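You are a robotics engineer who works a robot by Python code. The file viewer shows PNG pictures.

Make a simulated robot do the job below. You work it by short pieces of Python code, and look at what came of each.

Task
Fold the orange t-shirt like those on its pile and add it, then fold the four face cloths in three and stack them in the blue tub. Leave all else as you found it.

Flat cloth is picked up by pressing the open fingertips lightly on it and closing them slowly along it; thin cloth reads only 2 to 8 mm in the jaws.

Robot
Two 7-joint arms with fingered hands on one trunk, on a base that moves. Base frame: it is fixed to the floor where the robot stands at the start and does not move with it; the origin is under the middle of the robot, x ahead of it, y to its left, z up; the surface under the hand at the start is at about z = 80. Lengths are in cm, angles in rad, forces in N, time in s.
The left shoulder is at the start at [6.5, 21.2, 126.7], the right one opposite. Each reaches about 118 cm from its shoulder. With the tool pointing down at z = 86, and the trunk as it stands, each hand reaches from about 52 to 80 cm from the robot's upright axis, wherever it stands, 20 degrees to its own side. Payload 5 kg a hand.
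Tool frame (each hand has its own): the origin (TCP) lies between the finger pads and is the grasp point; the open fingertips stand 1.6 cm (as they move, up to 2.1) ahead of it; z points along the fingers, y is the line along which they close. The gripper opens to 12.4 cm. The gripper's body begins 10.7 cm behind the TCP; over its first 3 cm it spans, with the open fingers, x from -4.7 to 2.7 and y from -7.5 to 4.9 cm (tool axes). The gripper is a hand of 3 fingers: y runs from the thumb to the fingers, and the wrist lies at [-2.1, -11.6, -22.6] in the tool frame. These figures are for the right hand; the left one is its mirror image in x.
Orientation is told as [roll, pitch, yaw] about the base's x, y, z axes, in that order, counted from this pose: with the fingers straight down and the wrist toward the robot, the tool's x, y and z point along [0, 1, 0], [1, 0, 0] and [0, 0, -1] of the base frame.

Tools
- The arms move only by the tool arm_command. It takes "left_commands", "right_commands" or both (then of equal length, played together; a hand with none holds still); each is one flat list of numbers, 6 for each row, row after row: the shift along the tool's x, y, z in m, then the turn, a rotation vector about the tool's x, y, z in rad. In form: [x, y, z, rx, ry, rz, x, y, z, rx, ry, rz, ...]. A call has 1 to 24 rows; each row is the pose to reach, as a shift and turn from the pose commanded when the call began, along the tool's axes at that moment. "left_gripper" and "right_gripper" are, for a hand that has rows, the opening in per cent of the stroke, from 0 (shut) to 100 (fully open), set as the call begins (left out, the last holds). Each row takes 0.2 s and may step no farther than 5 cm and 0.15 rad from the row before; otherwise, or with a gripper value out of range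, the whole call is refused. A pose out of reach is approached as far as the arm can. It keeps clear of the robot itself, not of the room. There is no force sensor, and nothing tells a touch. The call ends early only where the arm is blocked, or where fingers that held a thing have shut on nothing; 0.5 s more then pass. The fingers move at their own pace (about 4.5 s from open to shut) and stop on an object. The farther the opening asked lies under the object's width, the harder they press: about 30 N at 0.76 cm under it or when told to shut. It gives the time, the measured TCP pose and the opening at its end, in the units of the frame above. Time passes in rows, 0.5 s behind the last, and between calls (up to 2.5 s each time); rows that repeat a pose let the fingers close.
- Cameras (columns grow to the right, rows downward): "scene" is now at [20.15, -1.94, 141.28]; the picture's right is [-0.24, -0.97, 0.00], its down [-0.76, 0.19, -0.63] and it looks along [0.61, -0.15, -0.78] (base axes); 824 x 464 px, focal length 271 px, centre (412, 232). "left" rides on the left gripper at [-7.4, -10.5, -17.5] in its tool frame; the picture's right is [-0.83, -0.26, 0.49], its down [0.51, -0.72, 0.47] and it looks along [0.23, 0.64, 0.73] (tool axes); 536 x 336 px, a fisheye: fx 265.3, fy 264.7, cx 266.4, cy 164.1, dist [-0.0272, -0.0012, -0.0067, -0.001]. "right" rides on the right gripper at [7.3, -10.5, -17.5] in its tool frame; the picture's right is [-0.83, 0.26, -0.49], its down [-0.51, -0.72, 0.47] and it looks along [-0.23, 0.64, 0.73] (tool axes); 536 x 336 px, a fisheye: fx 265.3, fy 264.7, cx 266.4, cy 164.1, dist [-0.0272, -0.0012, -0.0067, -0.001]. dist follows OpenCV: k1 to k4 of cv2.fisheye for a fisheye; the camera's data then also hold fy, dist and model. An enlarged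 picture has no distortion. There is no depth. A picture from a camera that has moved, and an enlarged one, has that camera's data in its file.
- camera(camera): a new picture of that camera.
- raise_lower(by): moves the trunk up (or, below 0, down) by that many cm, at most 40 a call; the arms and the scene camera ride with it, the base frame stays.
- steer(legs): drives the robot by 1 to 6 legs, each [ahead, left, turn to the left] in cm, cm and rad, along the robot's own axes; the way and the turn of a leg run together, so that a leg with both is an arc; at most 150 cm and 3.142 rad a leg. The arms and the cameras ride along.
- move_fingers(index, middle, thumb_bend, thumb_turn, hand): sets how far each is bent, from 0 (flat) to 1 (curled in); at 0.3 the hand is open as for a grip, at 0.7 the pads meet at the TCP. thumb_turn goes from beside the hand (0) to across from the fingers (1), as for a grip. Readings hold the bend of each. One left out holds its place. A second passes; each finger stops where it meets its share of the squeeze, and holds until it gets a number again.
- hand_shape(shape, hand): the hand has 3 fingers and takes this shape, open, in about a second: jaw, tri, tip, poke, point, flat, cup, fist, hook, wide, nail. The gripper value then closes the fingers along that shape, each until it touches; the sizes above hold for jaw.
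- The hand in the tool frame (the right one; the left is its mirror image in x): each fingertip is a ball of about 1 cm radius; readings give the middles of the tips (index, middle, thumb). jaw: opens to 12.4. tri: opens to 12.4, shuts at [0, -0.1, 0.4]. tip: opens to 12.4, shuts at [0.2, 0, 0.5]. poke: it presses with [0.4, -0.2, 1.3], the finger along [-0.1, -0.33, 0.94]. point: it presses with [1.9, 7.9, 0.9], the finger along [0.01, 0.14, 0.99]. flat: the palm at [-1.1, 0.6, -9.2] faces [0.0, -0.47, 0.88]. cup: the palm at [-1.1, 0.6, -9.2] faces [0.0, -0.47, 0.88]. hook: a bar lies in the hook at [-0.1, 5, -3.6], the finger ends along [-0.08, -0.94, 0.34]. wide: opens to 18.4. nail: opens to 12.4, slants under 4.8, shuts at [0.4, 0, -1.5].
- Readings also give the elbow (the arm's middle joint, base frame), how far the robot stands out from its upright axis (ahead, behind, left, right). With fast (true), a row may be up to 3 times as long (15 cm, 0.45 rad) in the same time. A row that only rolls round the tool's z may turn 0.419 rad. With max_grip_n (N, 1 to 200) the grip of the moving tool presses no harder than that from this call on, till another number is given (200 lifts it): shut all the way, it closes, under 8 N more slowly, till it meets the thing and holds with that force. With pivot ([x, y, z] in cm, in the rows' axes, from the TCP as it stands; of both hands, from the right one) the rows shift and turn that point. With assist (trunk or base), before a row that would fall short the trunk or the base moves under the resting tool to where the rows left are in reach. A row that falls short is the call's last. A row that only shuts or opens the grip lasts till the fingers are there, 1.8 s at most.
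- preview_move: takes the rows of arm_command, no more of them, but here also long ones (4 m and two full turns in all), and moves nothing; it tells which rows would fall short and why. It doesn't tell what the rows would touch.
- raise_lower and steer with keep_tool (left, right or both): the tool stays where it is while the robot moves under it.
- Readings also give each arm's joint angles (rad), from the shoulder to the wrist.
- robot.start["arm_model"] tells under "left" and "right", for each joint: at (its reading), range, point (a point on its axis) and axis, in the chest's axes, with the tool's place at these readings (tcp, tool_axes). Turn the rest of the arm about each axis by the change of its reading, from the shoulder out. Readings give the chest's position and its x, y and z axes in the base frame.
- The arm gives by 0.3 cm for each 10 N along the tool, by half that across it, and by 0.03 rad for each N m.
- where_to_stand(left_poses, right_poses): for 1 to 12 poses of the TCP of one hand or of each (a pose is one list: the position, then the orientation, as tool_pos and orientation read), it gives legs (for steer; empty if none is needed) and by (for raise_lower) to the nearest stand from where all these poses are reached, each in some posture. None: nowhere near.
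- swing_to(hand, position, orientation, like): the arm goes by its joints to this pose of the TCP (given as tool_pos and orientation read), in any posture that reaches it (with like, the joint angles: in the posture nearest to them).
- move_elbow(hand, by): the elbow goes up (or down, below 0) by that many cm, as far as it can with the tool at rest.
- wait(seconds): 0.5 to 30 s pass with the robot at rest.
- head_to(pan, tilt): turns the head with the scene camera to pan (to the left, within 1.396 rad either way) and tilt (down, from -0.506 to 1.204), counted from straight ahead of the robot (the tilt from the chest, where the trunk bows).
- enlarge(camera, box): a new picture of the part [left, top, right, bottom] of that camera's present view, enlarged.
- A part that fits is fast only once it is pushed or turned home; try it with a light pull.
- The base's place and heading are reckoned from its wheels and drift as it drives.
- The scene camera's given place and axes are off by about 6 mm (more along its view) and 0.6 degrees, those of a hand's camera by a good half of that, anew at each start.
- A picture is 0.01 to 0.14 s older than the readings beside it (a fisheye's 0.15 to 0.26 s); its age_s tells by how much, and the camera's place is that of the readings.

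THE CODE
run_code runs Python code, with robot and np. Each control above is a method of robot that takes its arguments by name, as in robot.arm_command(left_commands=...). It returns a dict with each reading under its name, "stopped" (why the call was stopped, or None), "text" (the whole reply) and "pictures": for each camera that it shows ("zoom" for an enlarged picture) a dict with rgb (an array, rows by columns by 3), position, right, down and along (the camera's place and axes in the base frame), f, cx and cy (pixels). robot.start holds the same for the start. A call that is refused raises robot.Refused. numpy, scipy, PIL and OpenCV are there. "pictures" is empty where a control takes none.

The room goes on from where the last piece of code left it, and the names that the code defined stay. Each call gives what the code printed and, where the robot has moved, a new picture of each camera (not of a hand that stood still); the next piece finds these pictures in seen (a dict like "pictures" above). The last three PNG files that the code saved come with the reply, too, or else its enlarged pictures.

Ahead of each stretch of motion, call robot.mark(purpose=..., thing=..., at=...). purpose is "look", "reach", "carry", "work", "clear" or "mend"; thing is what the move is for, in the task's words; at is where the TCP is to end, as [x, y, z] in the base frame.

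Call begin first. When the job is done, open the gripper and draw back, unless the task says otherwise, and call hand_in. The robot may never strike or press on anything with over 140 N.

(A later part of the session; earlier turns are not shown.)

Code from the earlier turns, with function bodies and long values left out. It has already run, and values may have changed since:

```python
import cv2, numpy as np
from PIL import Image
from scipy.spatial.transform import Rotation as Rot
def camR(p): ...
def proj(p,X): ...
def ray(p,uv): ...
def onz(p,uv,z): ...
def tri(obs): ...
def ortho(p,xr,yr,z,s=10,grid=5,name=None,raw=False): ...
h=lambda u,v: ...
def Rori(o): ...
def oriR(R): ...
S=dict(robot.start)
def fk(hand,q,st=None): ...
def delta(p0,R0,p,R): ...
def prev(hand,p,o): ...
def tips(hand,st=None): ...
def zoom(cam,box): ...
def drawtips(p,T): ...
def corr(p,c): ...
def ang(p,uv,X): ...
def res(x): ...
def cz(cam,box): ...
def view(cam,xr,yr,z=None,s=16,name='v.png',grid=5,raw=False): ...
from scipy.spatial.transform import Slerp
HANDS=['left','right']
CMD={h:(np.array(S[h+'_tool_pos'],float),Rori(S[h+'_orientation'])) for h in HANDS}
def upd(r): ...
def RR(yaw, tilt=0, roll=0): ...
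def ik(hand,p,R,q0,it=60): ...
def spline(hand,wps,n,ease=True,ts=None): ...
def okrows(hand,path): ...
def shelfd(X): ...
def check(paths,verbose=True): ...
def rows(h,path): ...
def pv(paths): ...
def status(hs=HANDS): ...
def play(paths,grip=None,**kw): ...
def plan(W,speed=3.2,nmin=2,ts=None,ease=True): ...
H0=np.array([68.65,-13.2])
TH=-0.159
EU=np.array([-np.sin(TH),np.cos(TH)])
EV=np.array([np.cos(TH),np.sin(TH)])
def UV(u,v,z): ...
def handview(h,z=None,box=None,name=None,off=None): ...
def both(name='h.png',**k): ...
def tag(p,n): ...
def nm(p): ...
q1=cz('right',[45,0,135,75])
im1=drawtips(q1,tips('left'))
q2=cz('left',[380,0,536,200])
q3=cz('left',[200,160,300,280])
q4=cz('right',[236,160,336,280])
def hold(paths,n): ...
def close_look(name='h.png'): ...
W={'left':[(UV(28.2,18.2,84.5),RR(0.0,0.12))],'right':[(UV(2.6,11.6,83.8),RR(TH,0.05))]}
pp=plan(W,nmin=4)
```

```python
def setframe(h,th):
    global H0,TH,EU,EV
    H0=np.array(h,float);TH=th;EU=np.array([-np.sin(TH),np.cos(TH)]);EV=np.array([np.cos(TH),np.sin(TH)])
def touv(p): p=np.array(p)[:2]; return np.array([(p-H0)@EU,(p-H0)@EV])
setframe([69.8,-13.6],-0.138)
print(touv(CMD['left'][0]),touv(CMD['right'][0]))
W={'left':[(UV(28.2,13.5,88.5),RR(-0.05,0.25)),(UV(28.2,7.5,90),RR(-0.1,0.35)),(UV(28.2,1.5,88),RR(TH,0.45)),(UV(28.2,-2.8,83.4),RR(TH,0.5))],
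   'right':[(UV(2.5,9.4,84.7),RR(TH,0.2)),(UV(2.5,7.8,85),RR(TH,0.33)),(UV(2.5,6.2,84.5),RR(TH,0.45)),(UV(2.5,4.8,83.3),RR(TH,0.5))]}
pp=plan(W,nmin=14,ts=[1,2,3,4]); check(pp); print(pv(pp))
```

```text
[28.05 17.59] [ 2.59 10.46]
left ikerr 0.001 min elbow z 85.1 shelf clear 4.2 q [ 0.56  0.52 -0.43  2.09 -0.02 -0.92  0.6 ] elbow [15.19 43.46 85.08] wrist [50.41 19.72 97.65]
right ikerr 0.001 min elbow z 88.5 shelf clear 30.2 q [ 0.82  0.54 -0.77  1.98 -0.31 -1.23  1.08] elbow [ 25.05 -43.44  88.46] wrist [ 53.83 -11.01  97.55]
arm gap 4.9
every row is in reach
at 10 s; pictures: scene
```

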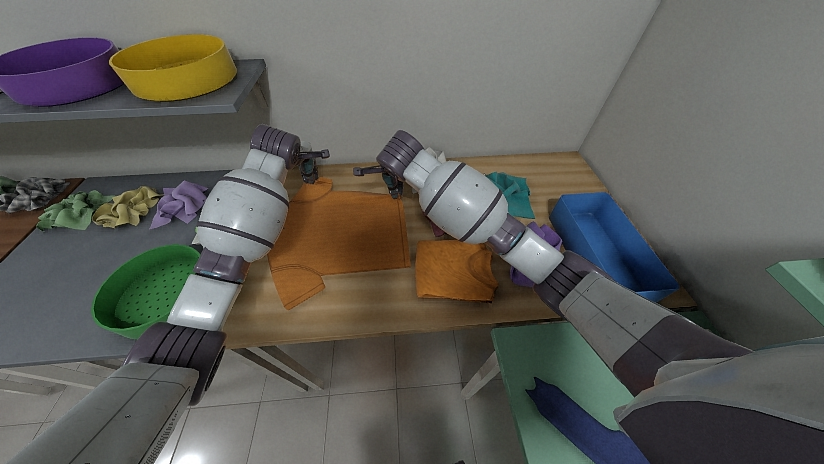

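```python
W={'left':[(UV(28.2,13.5,88.5),RR(-0.05,0.22)),(UV(28.2,7.5,90),RR(-0.1,0.3)),(UV(28.2,1.5,88),RR(TH,0.36)),(UV(28.2,-2.6,83.2),RR(TH,0.4))],
   'right':[(UV(2.5,9.4,84.7),RR(TH,0.15)),(UV(2.5,7.8,85),RR(TH,0.24)),(UV(2.5,6.3,84.5),RR(TH,0.31)),(UV(2.5,5.0,83.3),RR(TH,0.35))]}
pp=plan(W,nmin=14,ts=[1,2,3,4]); check(pp)
robot.mark(purpose='work',thing='orange t-shirt',at=list(UV(28.2,-2.6,83.2)))
r=play(pp); status(); 
def wide(name='w.png',bl=[230,60,480,320],br=[56,60,306,320]):
    Image.fromarray(np.hstack([cz('left',bl)['rgb'],cz('right',br)['rgb']])).save(name)
wide(); close_look()
view('scene',(44,102),(-20,32),name='v1.png');
```

```text
left ikerr 0.001 min elbow z 85.7 shelf clear 4.1 q [ 0.62  0.52 -0.45  2.07  0.07 -1.04  0.56] elbow [17.59 43.58 85.72] wrist [52.12 19.48 99.47]
right ikerr 0.001 min elbow z 89.5 shelf clear 30.1 q [ 0.88  0.53 -0.75  1.96 -0.11 -1.32  0.99] elbow [ 27.43 -43.04  89.47] wrist [ 56.37 -11.36 100.52]
arm gap 4.8
left pos [71.1, 14.67, 83.16] lag [-0.   -0.02 -0.04] rot [0.4 0.4 0.2] open 0.0 elbow [17.79, 43.78, 85.89] q [ 0.63  0.53 -0.46  2.07  0.07 -1.04  0.57]
   tips [[-0.84, 0.71, 0.59], [1.62, -0.12, 0.18], [0.25, -0.5, 0.34]] z [82.89 82.96 82.65] bend [0.7, 0.73, 0.7, 1.0]
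right pos [75.12, -11.78, 83.24] lag [ 0.02  0.03 -0.06] rot [ 0.3 -0.1 -0.2] open 0.0 elbow [27.5, -42.99, 89.5] q [ 0.89  0.52 -0.75  1.96 -0.11 -1.32  0.99]
   tips [[0.71, 0.67, 0.51], [-1.81, 0.12, 0.44], [-0.13, -0.91, 0.44]] z [82.99 82.87 82.52] bend [0.69, 0.72, 0.7, 1.0]
at 13 s; pictures: scene, right, left, w.png, h.png, v1.png
```

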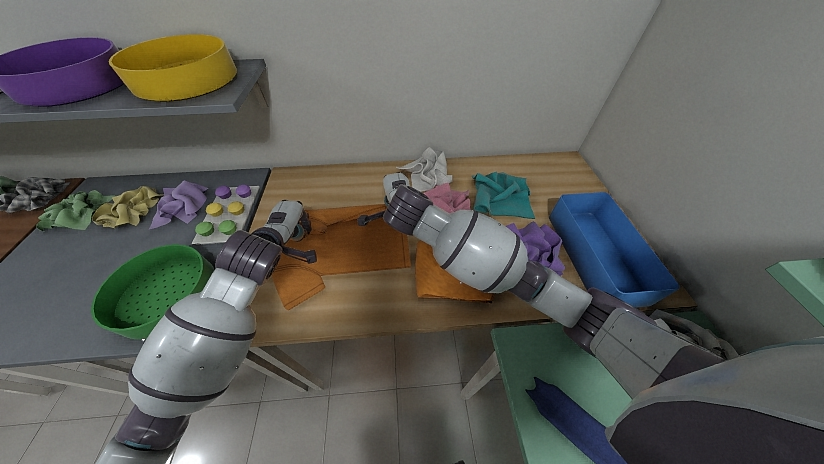

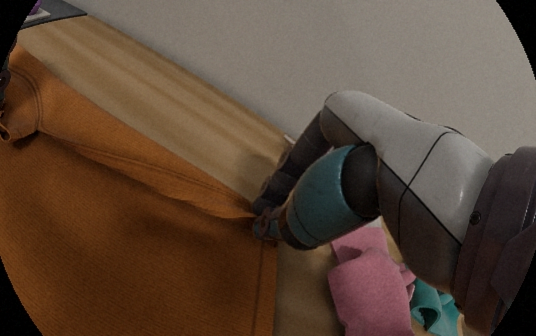

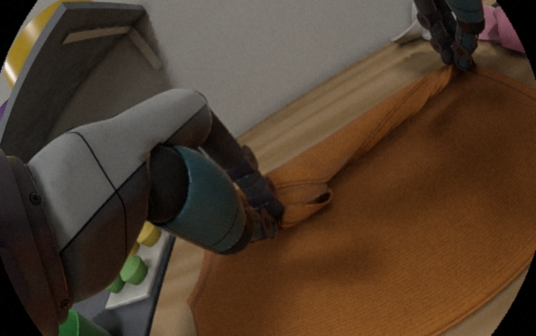

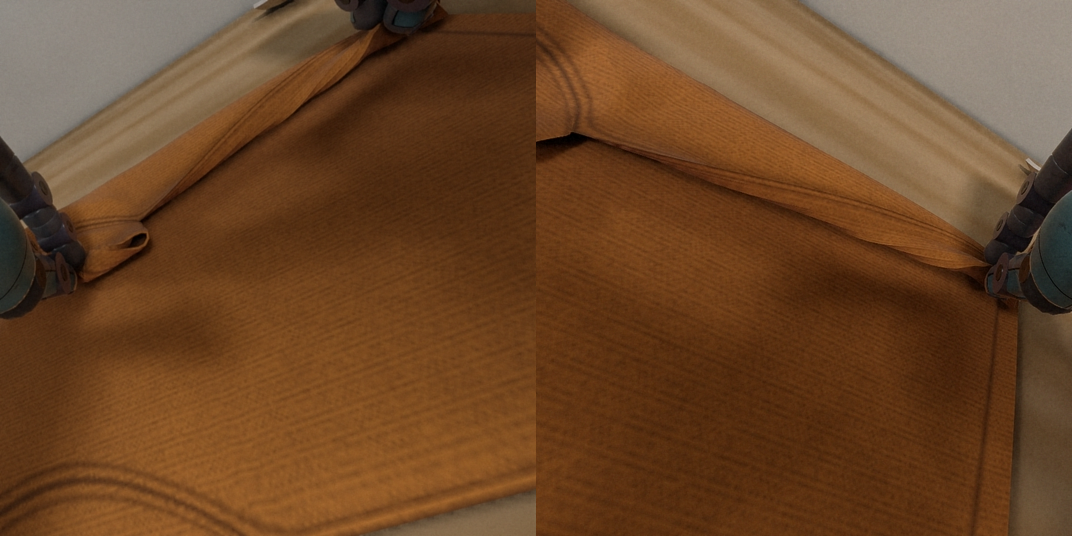

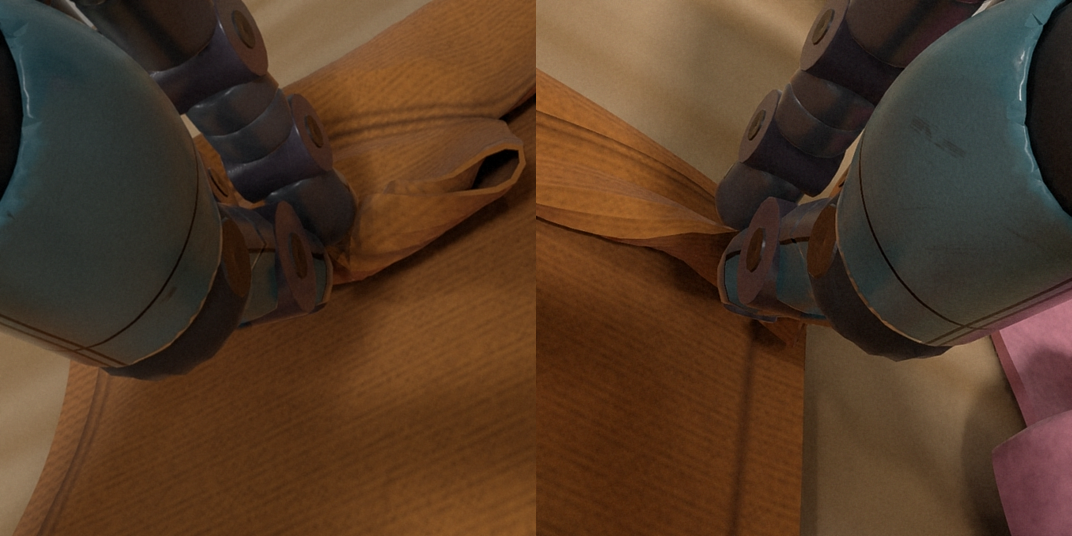

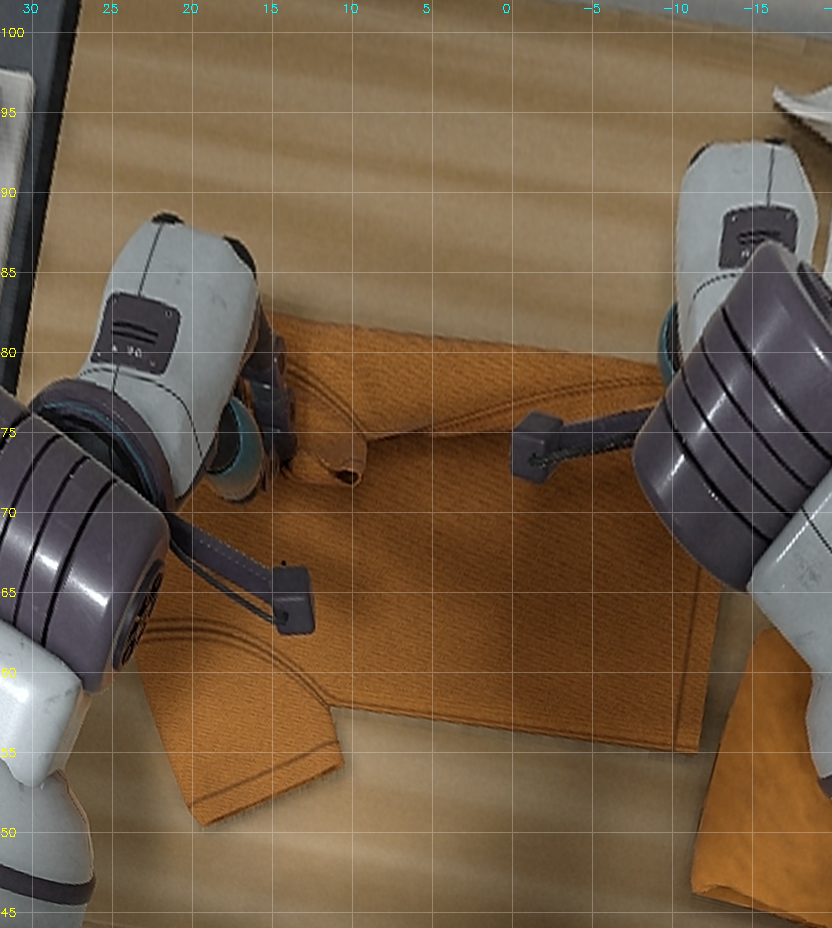

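```python
def seq(*parts):
    return {h:sum([p[h] for p in parts],[]) for h in parts[0]}
def still(hs,n): return {h:[CMD[h]]*n for h in hs}
W={'left':[(UV(28.2,-4.5,82.8),RR(TH,0.3)),(UV(28.2,-9,83.0),RR(TH,0.15)),(UV(28.2,-14,86),RR(TH,0.0))],
   'right':[(UV(2.5,3.0,83.1),RR(TH,0.25)),(UV(2.5,-1.5,83.3),RR(TH,0.12)),(UV(2.5,-7,86.5),RR(TH,0.0))]}
pp=seq(still(HANDS,2),plan(W,nmin=11,ts=[1,2.2,3.2])); check(pp); print(pv(pp))
robot.mark(purpose='clear',thing='orange t-shirt',at=list(UV(28.2,-14,86)))
r=play(pp,grip={'left':26,'right':26}); status(); 
wide(); 
view('scene',(44,102),(-20,32),name='v1.png');
```

```text
left ikerr 0.001 min elbow z 85.9 shelf clear 24.7 q [ 0.69  0.6  -0.44  2.26  0.38 -1.57  0.57] elbow [19.78 46.89 88.4 ] wrist [ 48.62  19.97 108.55]
right ikerr 0.001 min elbow z 89.5 shelf clear 35.6 q [ 0.89  0.52 -0.69  2.17  0.21 -1.74  0.93] elbow [ 27.92 -42.81  89.61] wrist [ 51.44 -10.69 109.05]
arm gap 7.0
every row is in reach
left pos [59.86, 16.29, 86.01] lag [0.05 0.03 0.01] rot [-0.2  0.5  0.2] open 3.19 elbow [19.71, 46.71, 88.3] q [ 0.68  0.59 -0.43  2.26  0.38 -1.57  0.56]
   tips [[-0.81, 2.58, 0.52], [1.47, 2.59, 0.53], [0.0, -2.69, 0.41]] z [85.49 85.49 85.59] bend [0.6, 0.6, 0.6, 1.0]
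right pos [63.24, -10.21, 86.48] lag [ 0.03 -0.05 -0.02] rot [-0.2 -0.2 -0.4] open 3.16 elbow [27.99, -43.0, 89.69] q [ 0.89  0.52 -0.69  2.17  0.21 -1.74  0.94]
   tips [[0.9, 2.73, 0.49], [-1.67, 2.61, 0.47], [0.02, -2.66, 0.4]] z [85.99 86.02 86.07] bend [0.6, 0.6, 0.6, 1.0]
at 17 s; pictures: scene, right, left, w.png, v1.png
```

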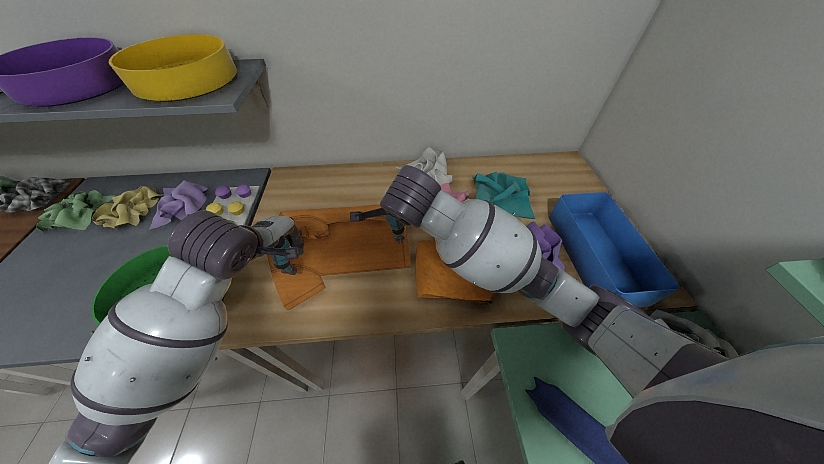

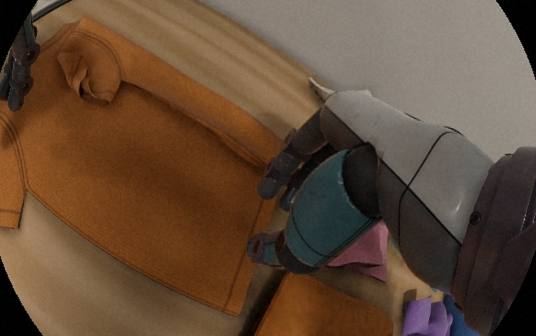

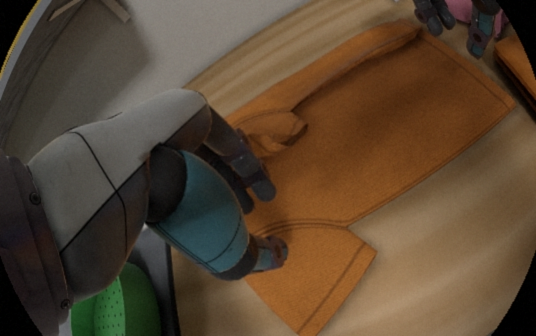

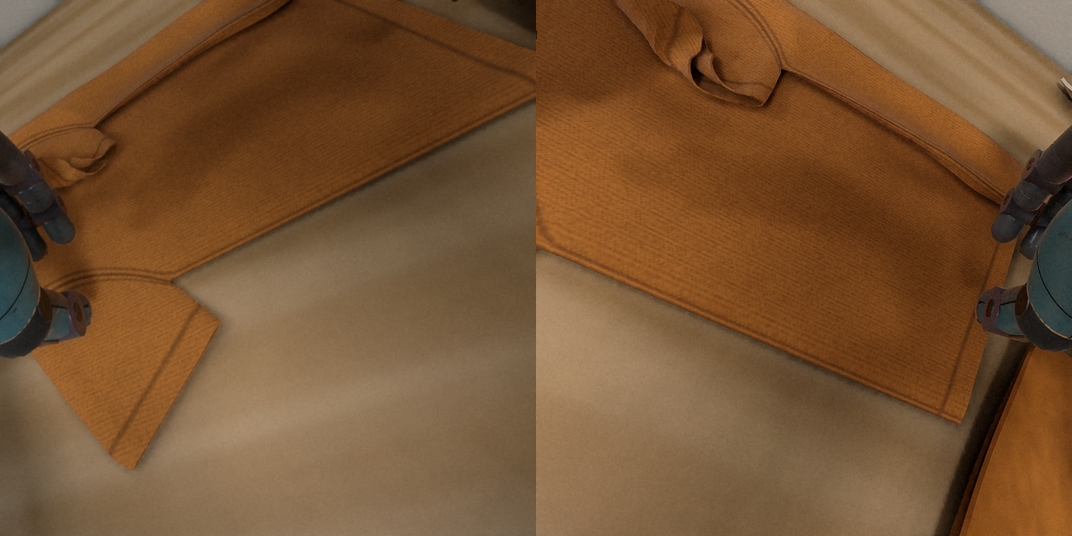

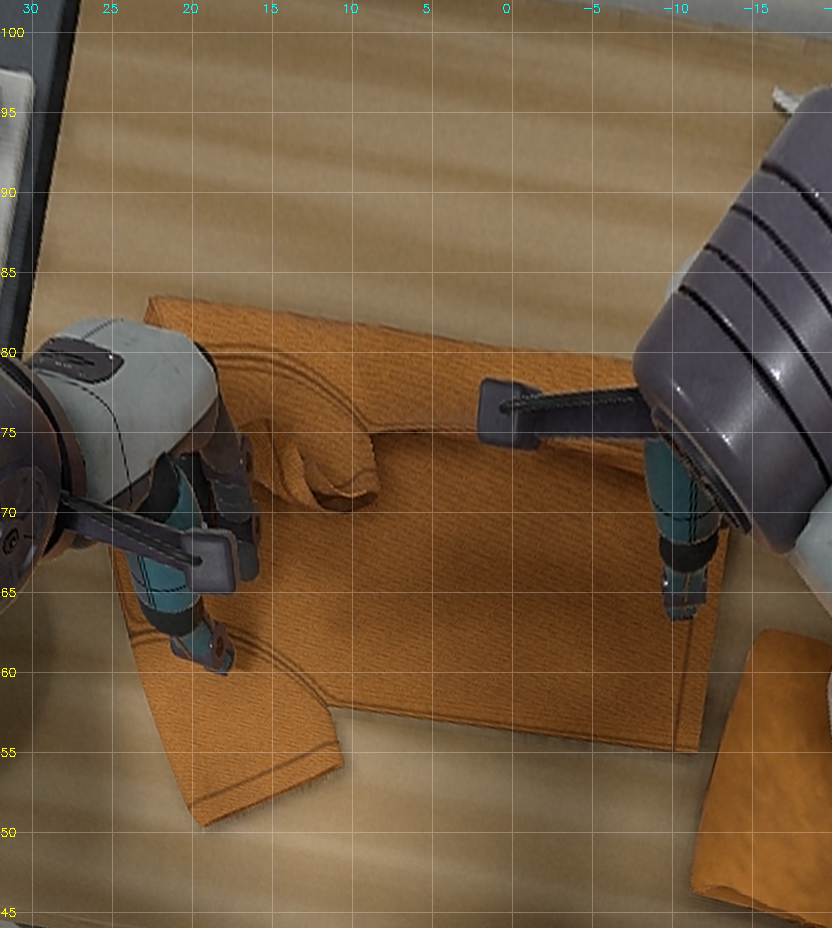

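```python
q1=cz('right',[40,10,150,120]); q2=cz('left',[215,85,335,185])
Image.fromarray(np.hstack([q1['rgb'],q2['rgb']])).save('h.png')
ortho(q1,(62,88),(2,28),80.8,s=30,name='v1.png',grid=2)
q3=cz('left',[330,0,450,110]); q4=cz('right',[170,100,300,220])
Image.fromarray(np.hstack([q3['rgb'],q4['rgb']])).save('h2.png')
```

```text
at 17 s; pictures: h.png, v1.png, h2.png
```

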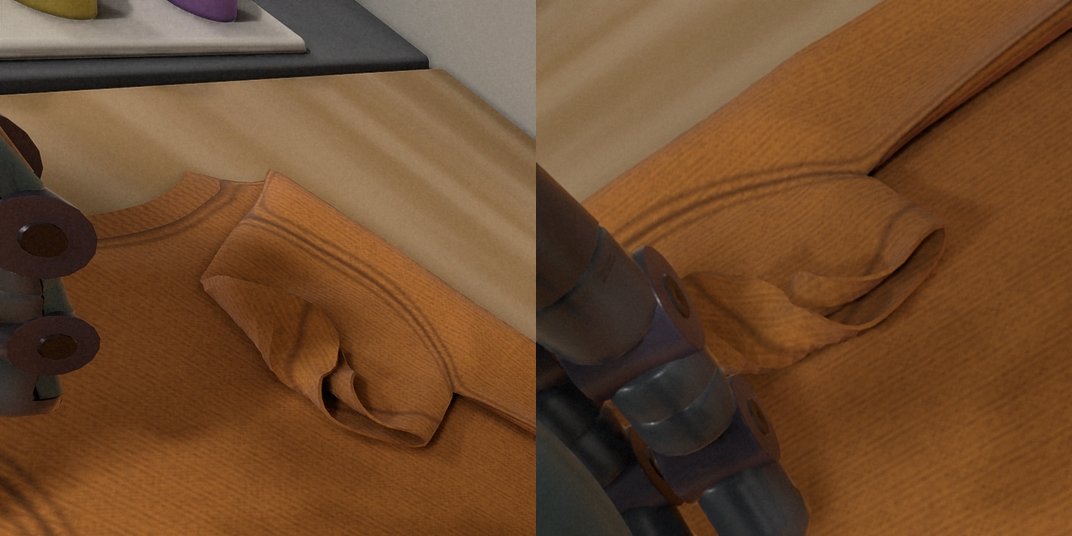

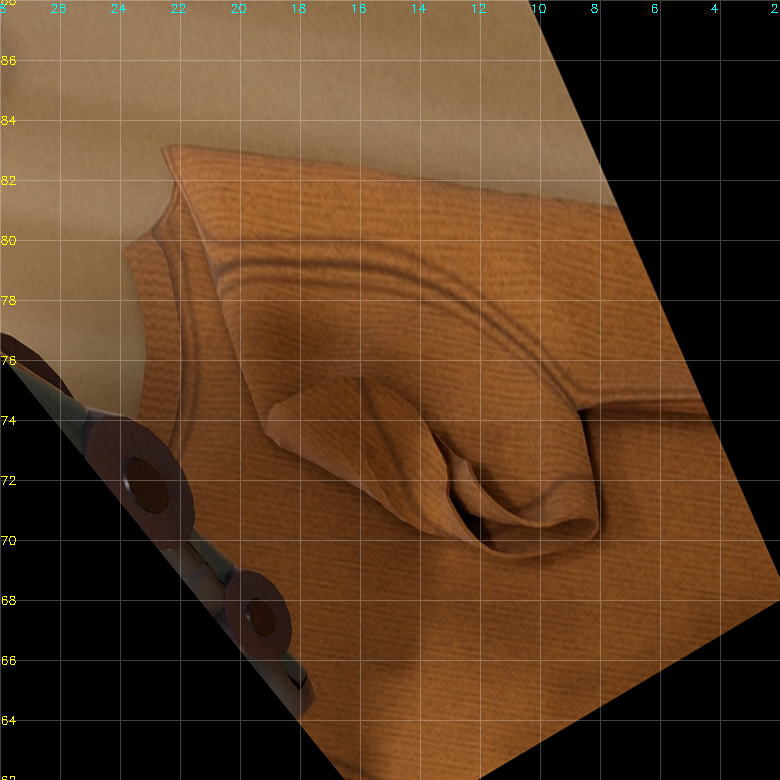

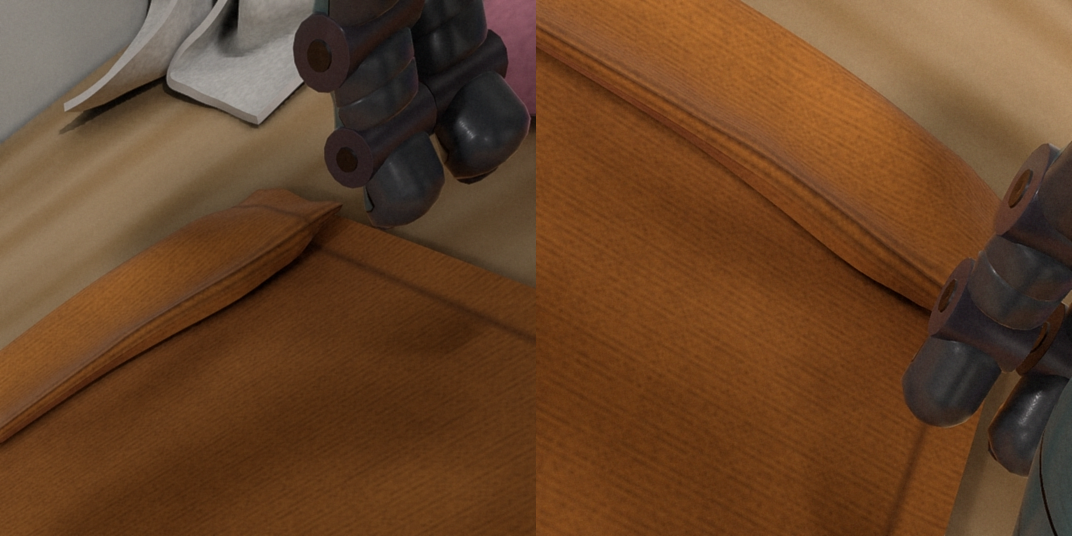

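```python
def tcp_for(h,tipxyz,R,which='f'):
    T=np.array(S[h+'_fingertips']); t=T[:2].mean(0) if which=='f' else T[2]
    return np.array(tipxyz,float)-R@t
Rb=RR(-0.4,-0.22)
W={'left':[(tcp_for('left',[73,15.5,85.5],Rb),Rb),(tcp_for('left',[77.5,14.6,83.5],Rb),Rb),(tcp_for('left',[77,14.9,81.9],Rb),Rb),(tcp_for('left',[72,16.5,81.8],Rb),Rb),(tcp_for('left',[66.5,18,81.7],Rb),Rb),(UV(28.6,-16,85),RR(-0.3,-0.05))]}
pl_=plan(W,nmin=20,ts=[2.5,3.7,4.5,6.5,8.5,10.5])
pr_=plan({'right':[(UV(2.6,-12.2,84.5),RR(TH,-0.05))]},nmin=len(pl_['left']))
pp={**pl_,**pr_}; check(pp); print(pv(pp))
robot.mark(purpose='mend',thing='orange t-shirt',at=list(UV(28.6,-16,85)))
r=play(pp); status(); 
q1=cz('right',[10,0,170,140]); q2=cz('left',[215,45,375,185])
Image.fromarray(np.hstack([q1['rgb'],q2['rgb']])).save('h.png')
view('scene',(44,102),(-20,32),name='v1.png');
```

```text
left ikerr 0.001 min elbow z 88.6 shelf clear 7.0 q [ 0.66  0.65 -0.41  2.26  0.53 -1.53  0.44] elbow [18.67 48.99 89.53] wrist [ 48.54  22.07 108.12]
right ikerr 0.000 min elbow z 88.4 shelf clear 37.2 q [ 0.82  0.53 -0.71  2.24  0.2  -1.79  0.98] elbow [ 25.27 -43.25  88.45] wrist [ 47.45 -10.02 107.6 ]
arm gap 6.3
every row is in reach
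left pos [57.83, 16.91, 85.05] lag [-0.06 -0.02  0.05] rot [-0.1  0.4 -0.2] open 3.19 elbow [18.71, 49.11, 89.67] q [ 0.67  0.65 -0.42  2.26  0.52 -1.52  0.44]
   tips [[-0.81, 2.58, 0.52], [1.47, 2.59, 0.53], [0.0, -2.69, 0.41]] z [84.4  84.4  84.77] bend [0.6, 0.6, 0.6, 1.0]
right pos [57.99, -9.35, 84.49] lag [-0.08 -0.   -0.01] rot [-0.3  0.6 -0.3] open 3.16 elbow [24.89, -43.21, 88.31] q [ 0.81  0.53 -0.7   2.25  0.2  -1.78  0.97]
   tips [[0.9, 2.73, 0.49], [-1.67, 2.61, 0.47], [0.02, -2.66, 0.4]] z [83.88 83.89 84.22] bend [0.6, 0.6, 0.6, 1.0]
at 22 s; pictures: scene, right, left, h.png, v1.png
```

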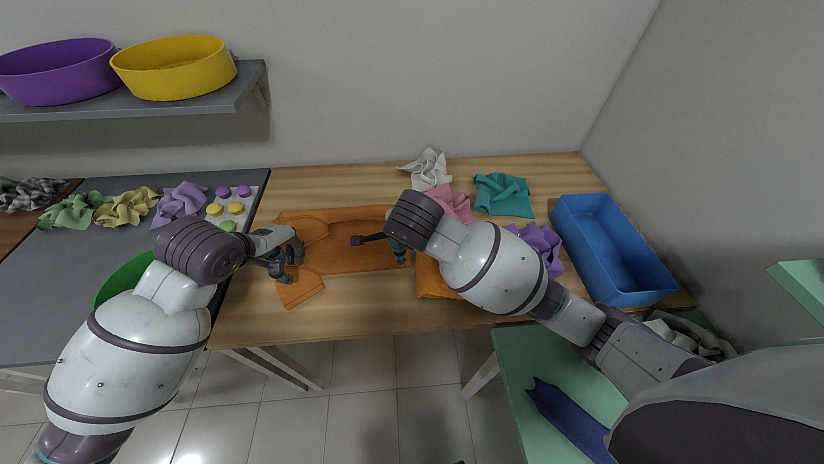

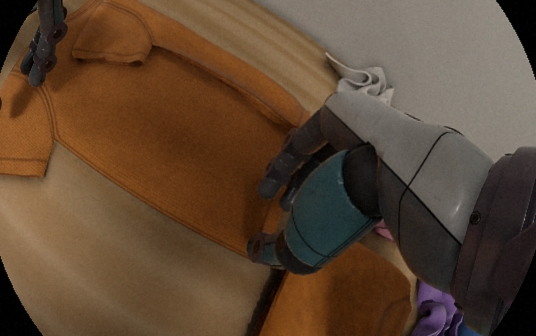

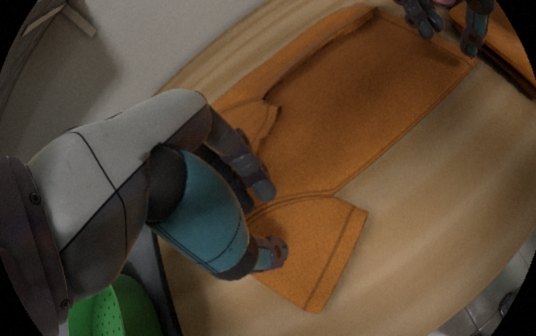

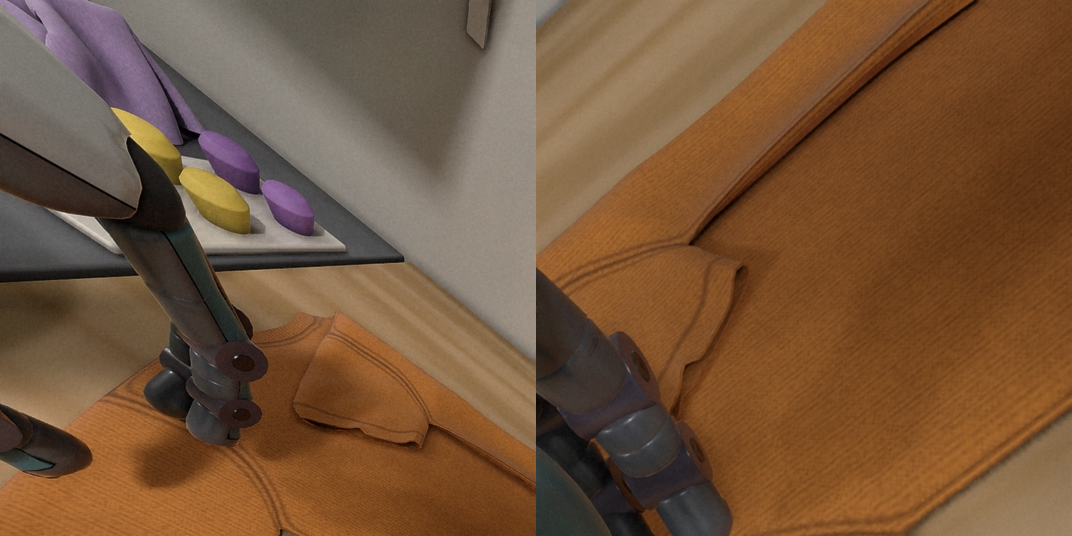

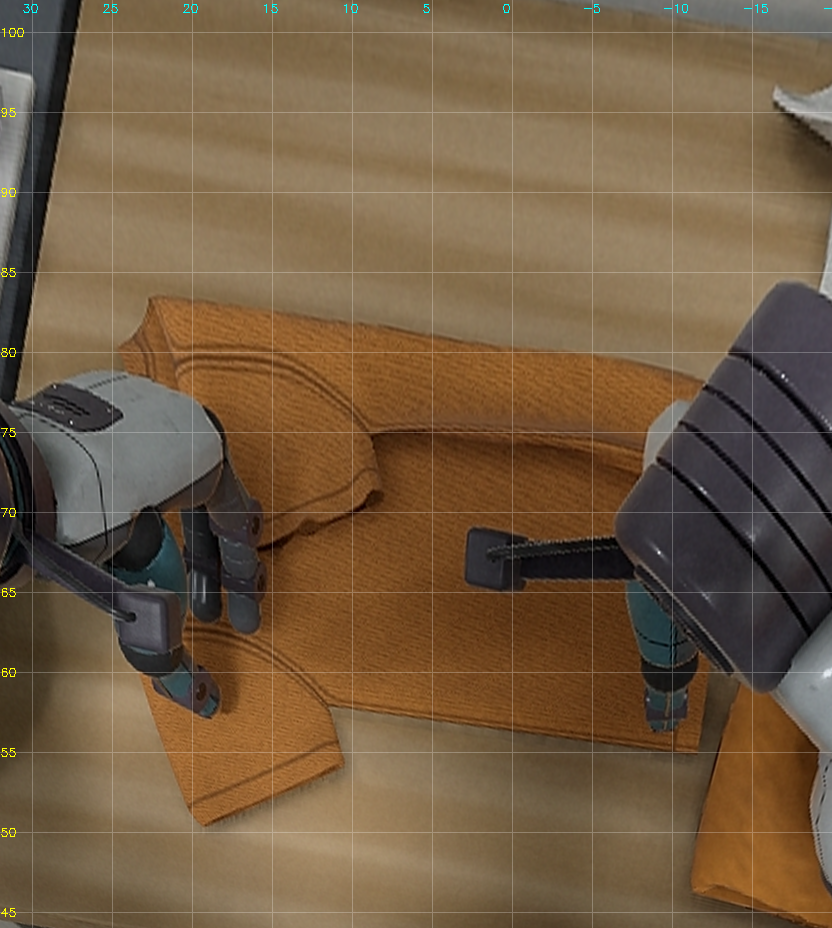

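```python
W={'left':[([54.6,17.6,83.2],RR(-0.15,-0.05)),([54.2,17.6,81.3],RR(TH,-0.05))],'right':[(UV(2.7,-11.85,83.2),RR(TH,-0.05)),(UV(2.7,-11.85,81.75),RR(TH,-0.05))]}
pp=plan(W,nmin=6); check(pp); print(pv(pp))
robot.mark(purpose='reach',thing='orange t-shirt',at=[54.2,17.6,81.3])
r=play(pp); status(); both();
```

```text
left ikerr 0.001 min elbow z 88.2 shelf clear 28.2 q [ 0.53  0.65 -0.42  2.31  0.36 -1.52  0.59] elbow [13.62 48.86 88.19] wrist [ 44.15  21.15 104.4 ]
right ikerr 0.000 min elbow z 87.9 shelf clear 39.8 q [ 0.79  0.53 -0.72  2.2   0.17 -1.73  0.97] elbow [ 23.94 -43.21  87.87] wrist [ 47.81  -9.97 104.85]
arm gap 7.7
every row is in reach
left pos [54.26, 17.54, 81.81] lag [ 0.06 -0.06  0.51] rot [-1.5 -0.2  0. ] open 3.25 elbow [13.59, 48.89, 88.21] q [ 0.53  0.65 -0.41  2.32  0.35 -1.51  0.59]
   tips [[-0.81, 2.58, 0.52], [1.47, 2.51, 0.46], [0.0, -2.69, 0.41]] z [81.2  81.26 81.49] bend [0.6, 0.6, 0.6, 1.0]
right pos [58.51, -9.31, 82.08] lag [ 0.08 -0.01  0.33] rot [-0.8  0.2 -0.2] open 3.19 elbow [24.2, -43.51, 88.09] q [ 0.8   0.54 -0.73  2.21  0.17 -1.72  0.98]
   tips [[0.77, 2.5, 0.49], [-1.65, 2.44, 0.47], [0.02, -2.66, 0.4]] z [81.49 81.5  81.79] bend [0.6, 0.6, 0.6, 1.0]
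at 23 s; pictures: scene, right, left, h.png
```

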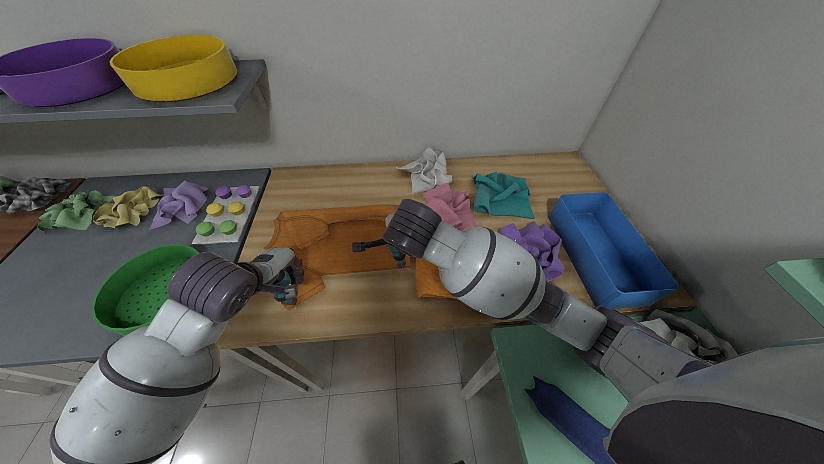

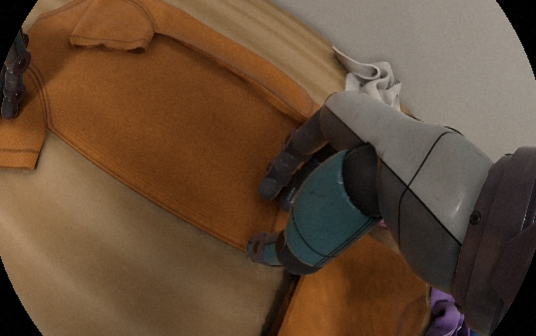

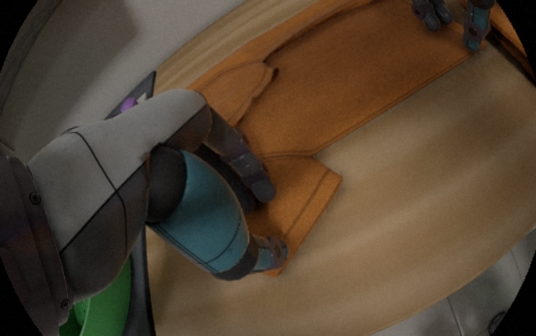

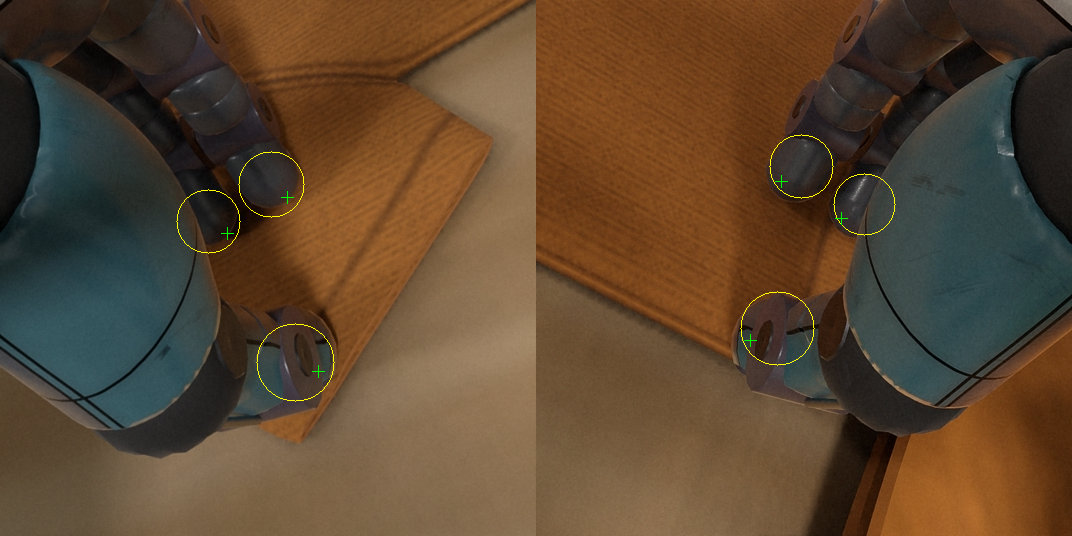

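```python
def pinch_path(h,z,R,shift,n=6,extra=2):
    p0,R0=CMD[h]; sl=Slerp([0,1],Rot.from_matrix([R0,R])); out=[]
    for i in range(1,n+1):
        a=min(1,i/1.5); p=p0+np.r_[shift,0]*i/n; p[2]=p0[2]+(z-p0[2])*a; out.append((p,sl(a).as_matrix()))
    return out+[out[-1]]*extra
pp={'left':pinch_path('left',81.5,RR(TH,-0.025),EV*1.4),'right':pinch_path('right',81.8,RR(TH,-0.025),EV*1.4)}
robot.mark(purpose='reach',thing='orange t-shirt',at=list(pp['left'][-1][0]))
r=play(pp,grip={'left':0,'right':0}); status()
W={'left':[(CMD['left'][0]+np.r_[EV*0.6,3.0],RR(TH,-0.05))],'right':[(CMD['right'][0]+np.r_[EV*0.3,2.0],RR(TH,-0.05))]}
pp=plan(W,nmin=4)
robot.mark(purpose='work',thing='orange t-shirt',at=list(pp['left'][-1][0]))
r=play(pp); status(); close_look(); wide()
view('scene',(44,102),(-20,32),name='v1.png');
```

```text
left pos [55.48, 17.35, 81.79] lag [-0.11 -0.06  0.29] rot [ 0.   0.4 -0.2] open 0.0 elbow [14.39, 48.41, 88.01] q [ 0.55  0.64 -0.42  2.3   0.34 -1.51  0.58]
   tips [[-0.97, 0.49, 0.61], [1.79, 0.26, 0.51], [0.23, -0.87, 0.47]] z [81.16 81.28 81.34] bend [0.69, 0.71, 0.7, 1.0]
right pos [59.79, -9.42, 82.03] lag [-0.03  0.07  0.23] rot [-0.2  0.5 -0.2] open 0.0 elbow [24.5, -43.39, 88.2] q [ 0.81  0.53 -0.72  2.19  0.16 -1.7   0.97]
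   tips [[0.88, 0.5, 0.71], [-1.62, 0.2, 0.35], [-0.18, -0.93, 0.4]] z [81.31 81.67 81.65] bend [0.7, 0.72, 0.7, 1.0]
left pos [56.18, 17.37, 84.53] lag [-0.    0.05  0.03] rot [-0.1 -0.  -0.2] open 0.0 elbow [16.89, 48.02, 88.29] q [ 0.61  0.62 -0.41  2.31  0.4  -1.59  0.58]
   tips [[-1.02, 0.53, 0.55], [1.79, 0.26, 0.51], [0.17, -0.84, 0.45]] z [83.95 84.01 84.12] bend [0.69, 0.71, 0.7, 1.0]
right pos [60.14, -9.52, 83.83] lag [0.02 0.01 0.03] rot [-0.1  0.3 -0.4] open 0.0 elbow [25.8, -42.9, 88.49] q [ 0.83  0.52 -0.7   2.19  0.21 -1.75  0.95]
   tips [[0.99, 0.43, 0.6], [-1.73, 0.25, 0.39], [-0.19, -0.95, 0.43]] z [83.21 83.42 83.45] bend [0.7, 0.72, 0.7, 1.0]
at 27 s; pictures: scene, right, left, h.png, w.png, v1.png
```

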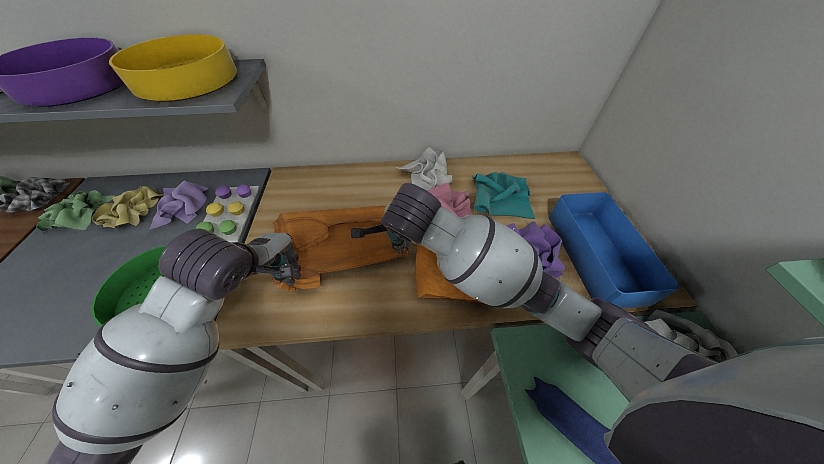

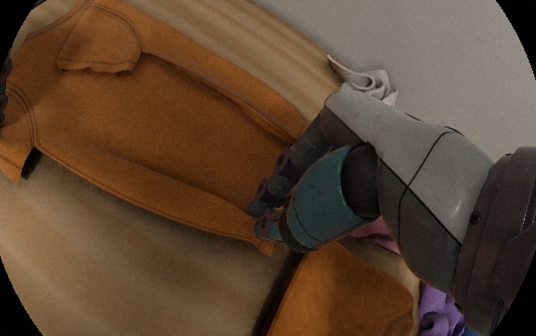

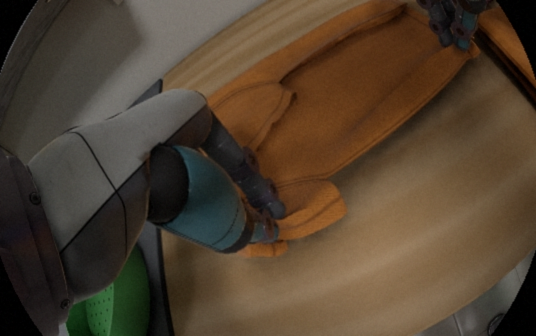

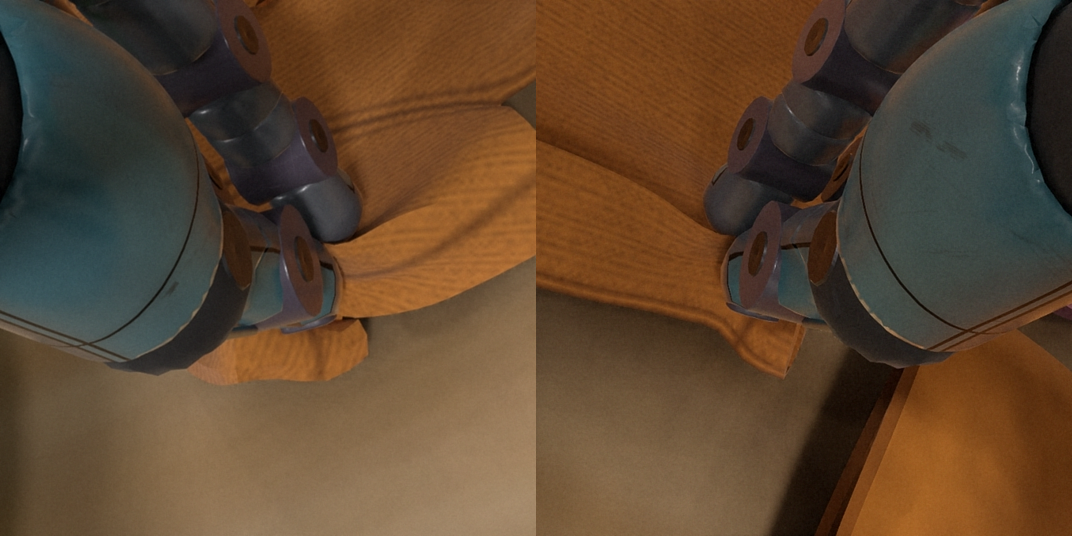

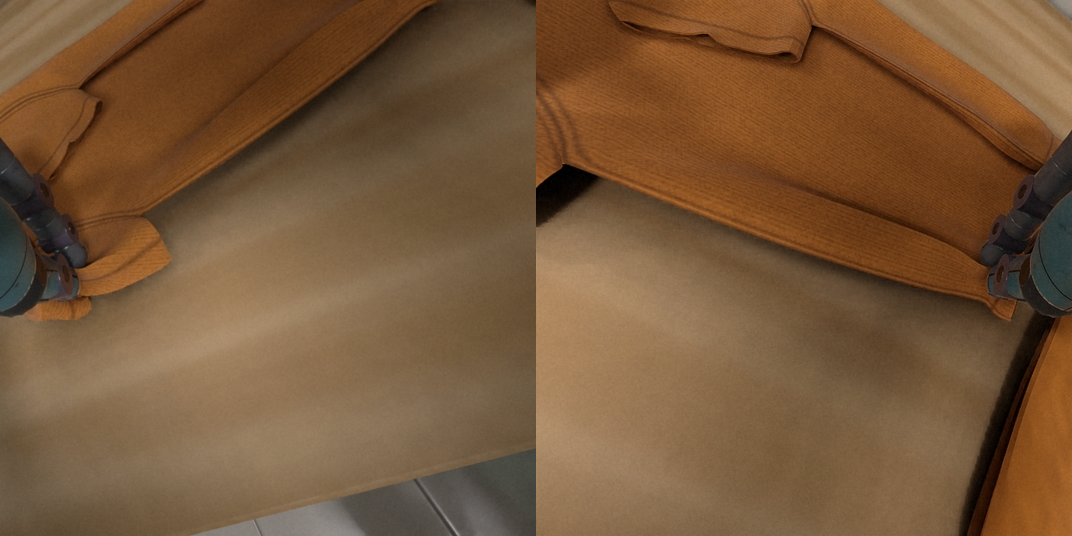

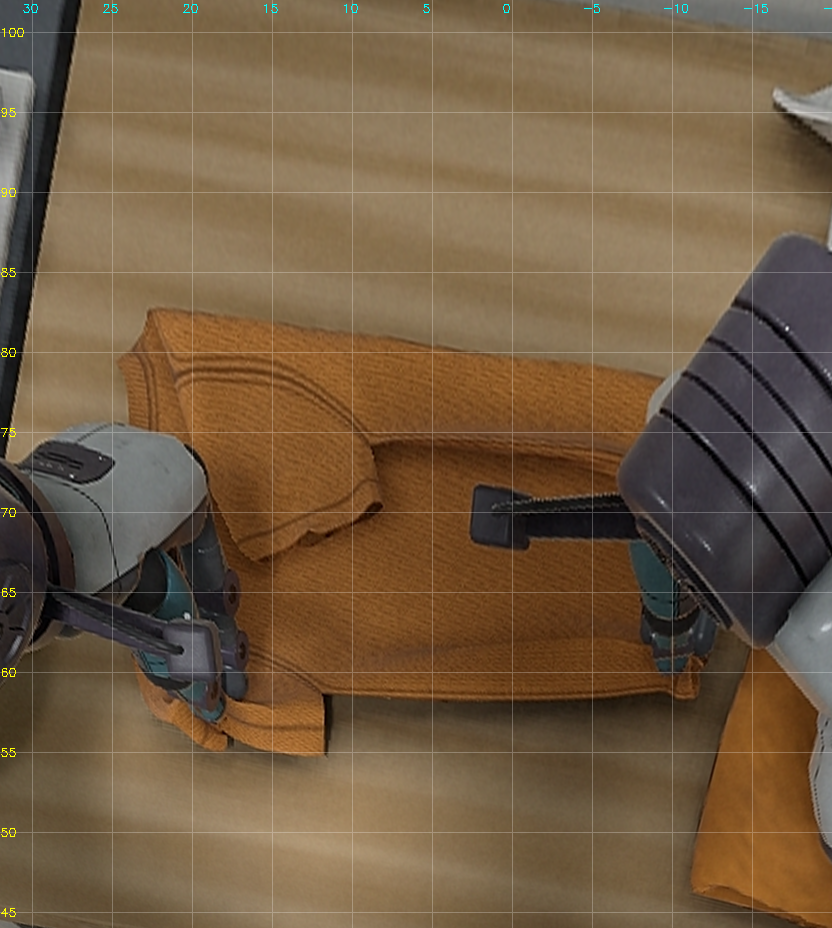

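```python
setframe([69.1,-13.5],-0.138)
print(touv(CMD['left'][0]),touv(CMD['right'][0]))
W={'left':[(UV(28.6,-13.2,88.5),RR(TH,-0.1)),(UV(28.6,-7.3,90),RR(TH,-0.15)),(UV(28.6,-1.2,88),RR(TH,-0.2)),(UV(28.6,3.0,83.8),RR(TH,-0.2))],
   'right':[(UV(2.6,-8.7,84.6),RR(TH,-0.1)),(UV(2.6,-7.4,84.9),RR(TH,-0.15)),(UV(2.6,-6.1,84.4),RR(TH,-0.2)),(UV(2.6,-4.8,83.3),RR(TH,-0.2))]}
pp=plan(W,nmin=14,ts=[1,2,3,4]); check(pp); t=pv(pp); print(t); assert 'every row' in t
robot.mark(purpose='work',thing='orange t-shirt',at=list(pp['left'][-1][0]))
r=play(pp); status(); wide()
view('scene',(44,102),(-20,32),z=81,name='v1.png');
```

```text
[ 28.75 -17.04] [ 2.7  -9.44]
left ikerr 0.001 min elbow z 88.4 shelf clear 8.0 q [ 1.03  0.41 -0.52  1.71  0.49 -1.61  0.41] elbow [34.28 38.73 91.72] wrist [ 69.49  17.47 108.2 ]
right ikerr 0.001 min elbow z 88.6 shelf clear 34.2 q [ 0.93  0.47 -0.65  2.01  0.36 -1.79  0.88] elbow [ 29.8  -40.81  89.65] wrist [ 57.61 -11.43 107.7 ]
arm gap 6.3
every row is in reach
left pos [76.0, 14.41, 83.79] lag [-0.01 -0.01 -0.01] rot [-0.1  0.  -0. ] open 0.0 elbow [34.19, 38.51, 91.49] q [ 1.03  0.41 -0.51  1.71  0.48 -1.61  0.41]
   tips [[-1.02, 0.53, 0.55], [1.79, 0.26, 0.51], [0.17, -0.84, 0.45]] z [83.15 83.24 83.51] bend [0.69, 0.71, 0.7, 1.0]
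right pos [64.7, -10.27, 83.29] lag [-0.   -0.01 -0.01] rot [-0.3  0.4 -0. ] open 0.0 elbow [29.81, -41.0, 89.7] q [ 0.93  0.47 -0.65  2.01  0.37 -1.78  0.88]
   tips [[0.99, 0.43, 0.6], [-1.73, 0.25, 0.39], [-0.19, -0.95, 0.43]] z [82.62 82.85 83.05] bend [0.7, 0.72, 0.7, 1.0]
at 30 s; pictures: scene, right, left, w.png, v1.png
```

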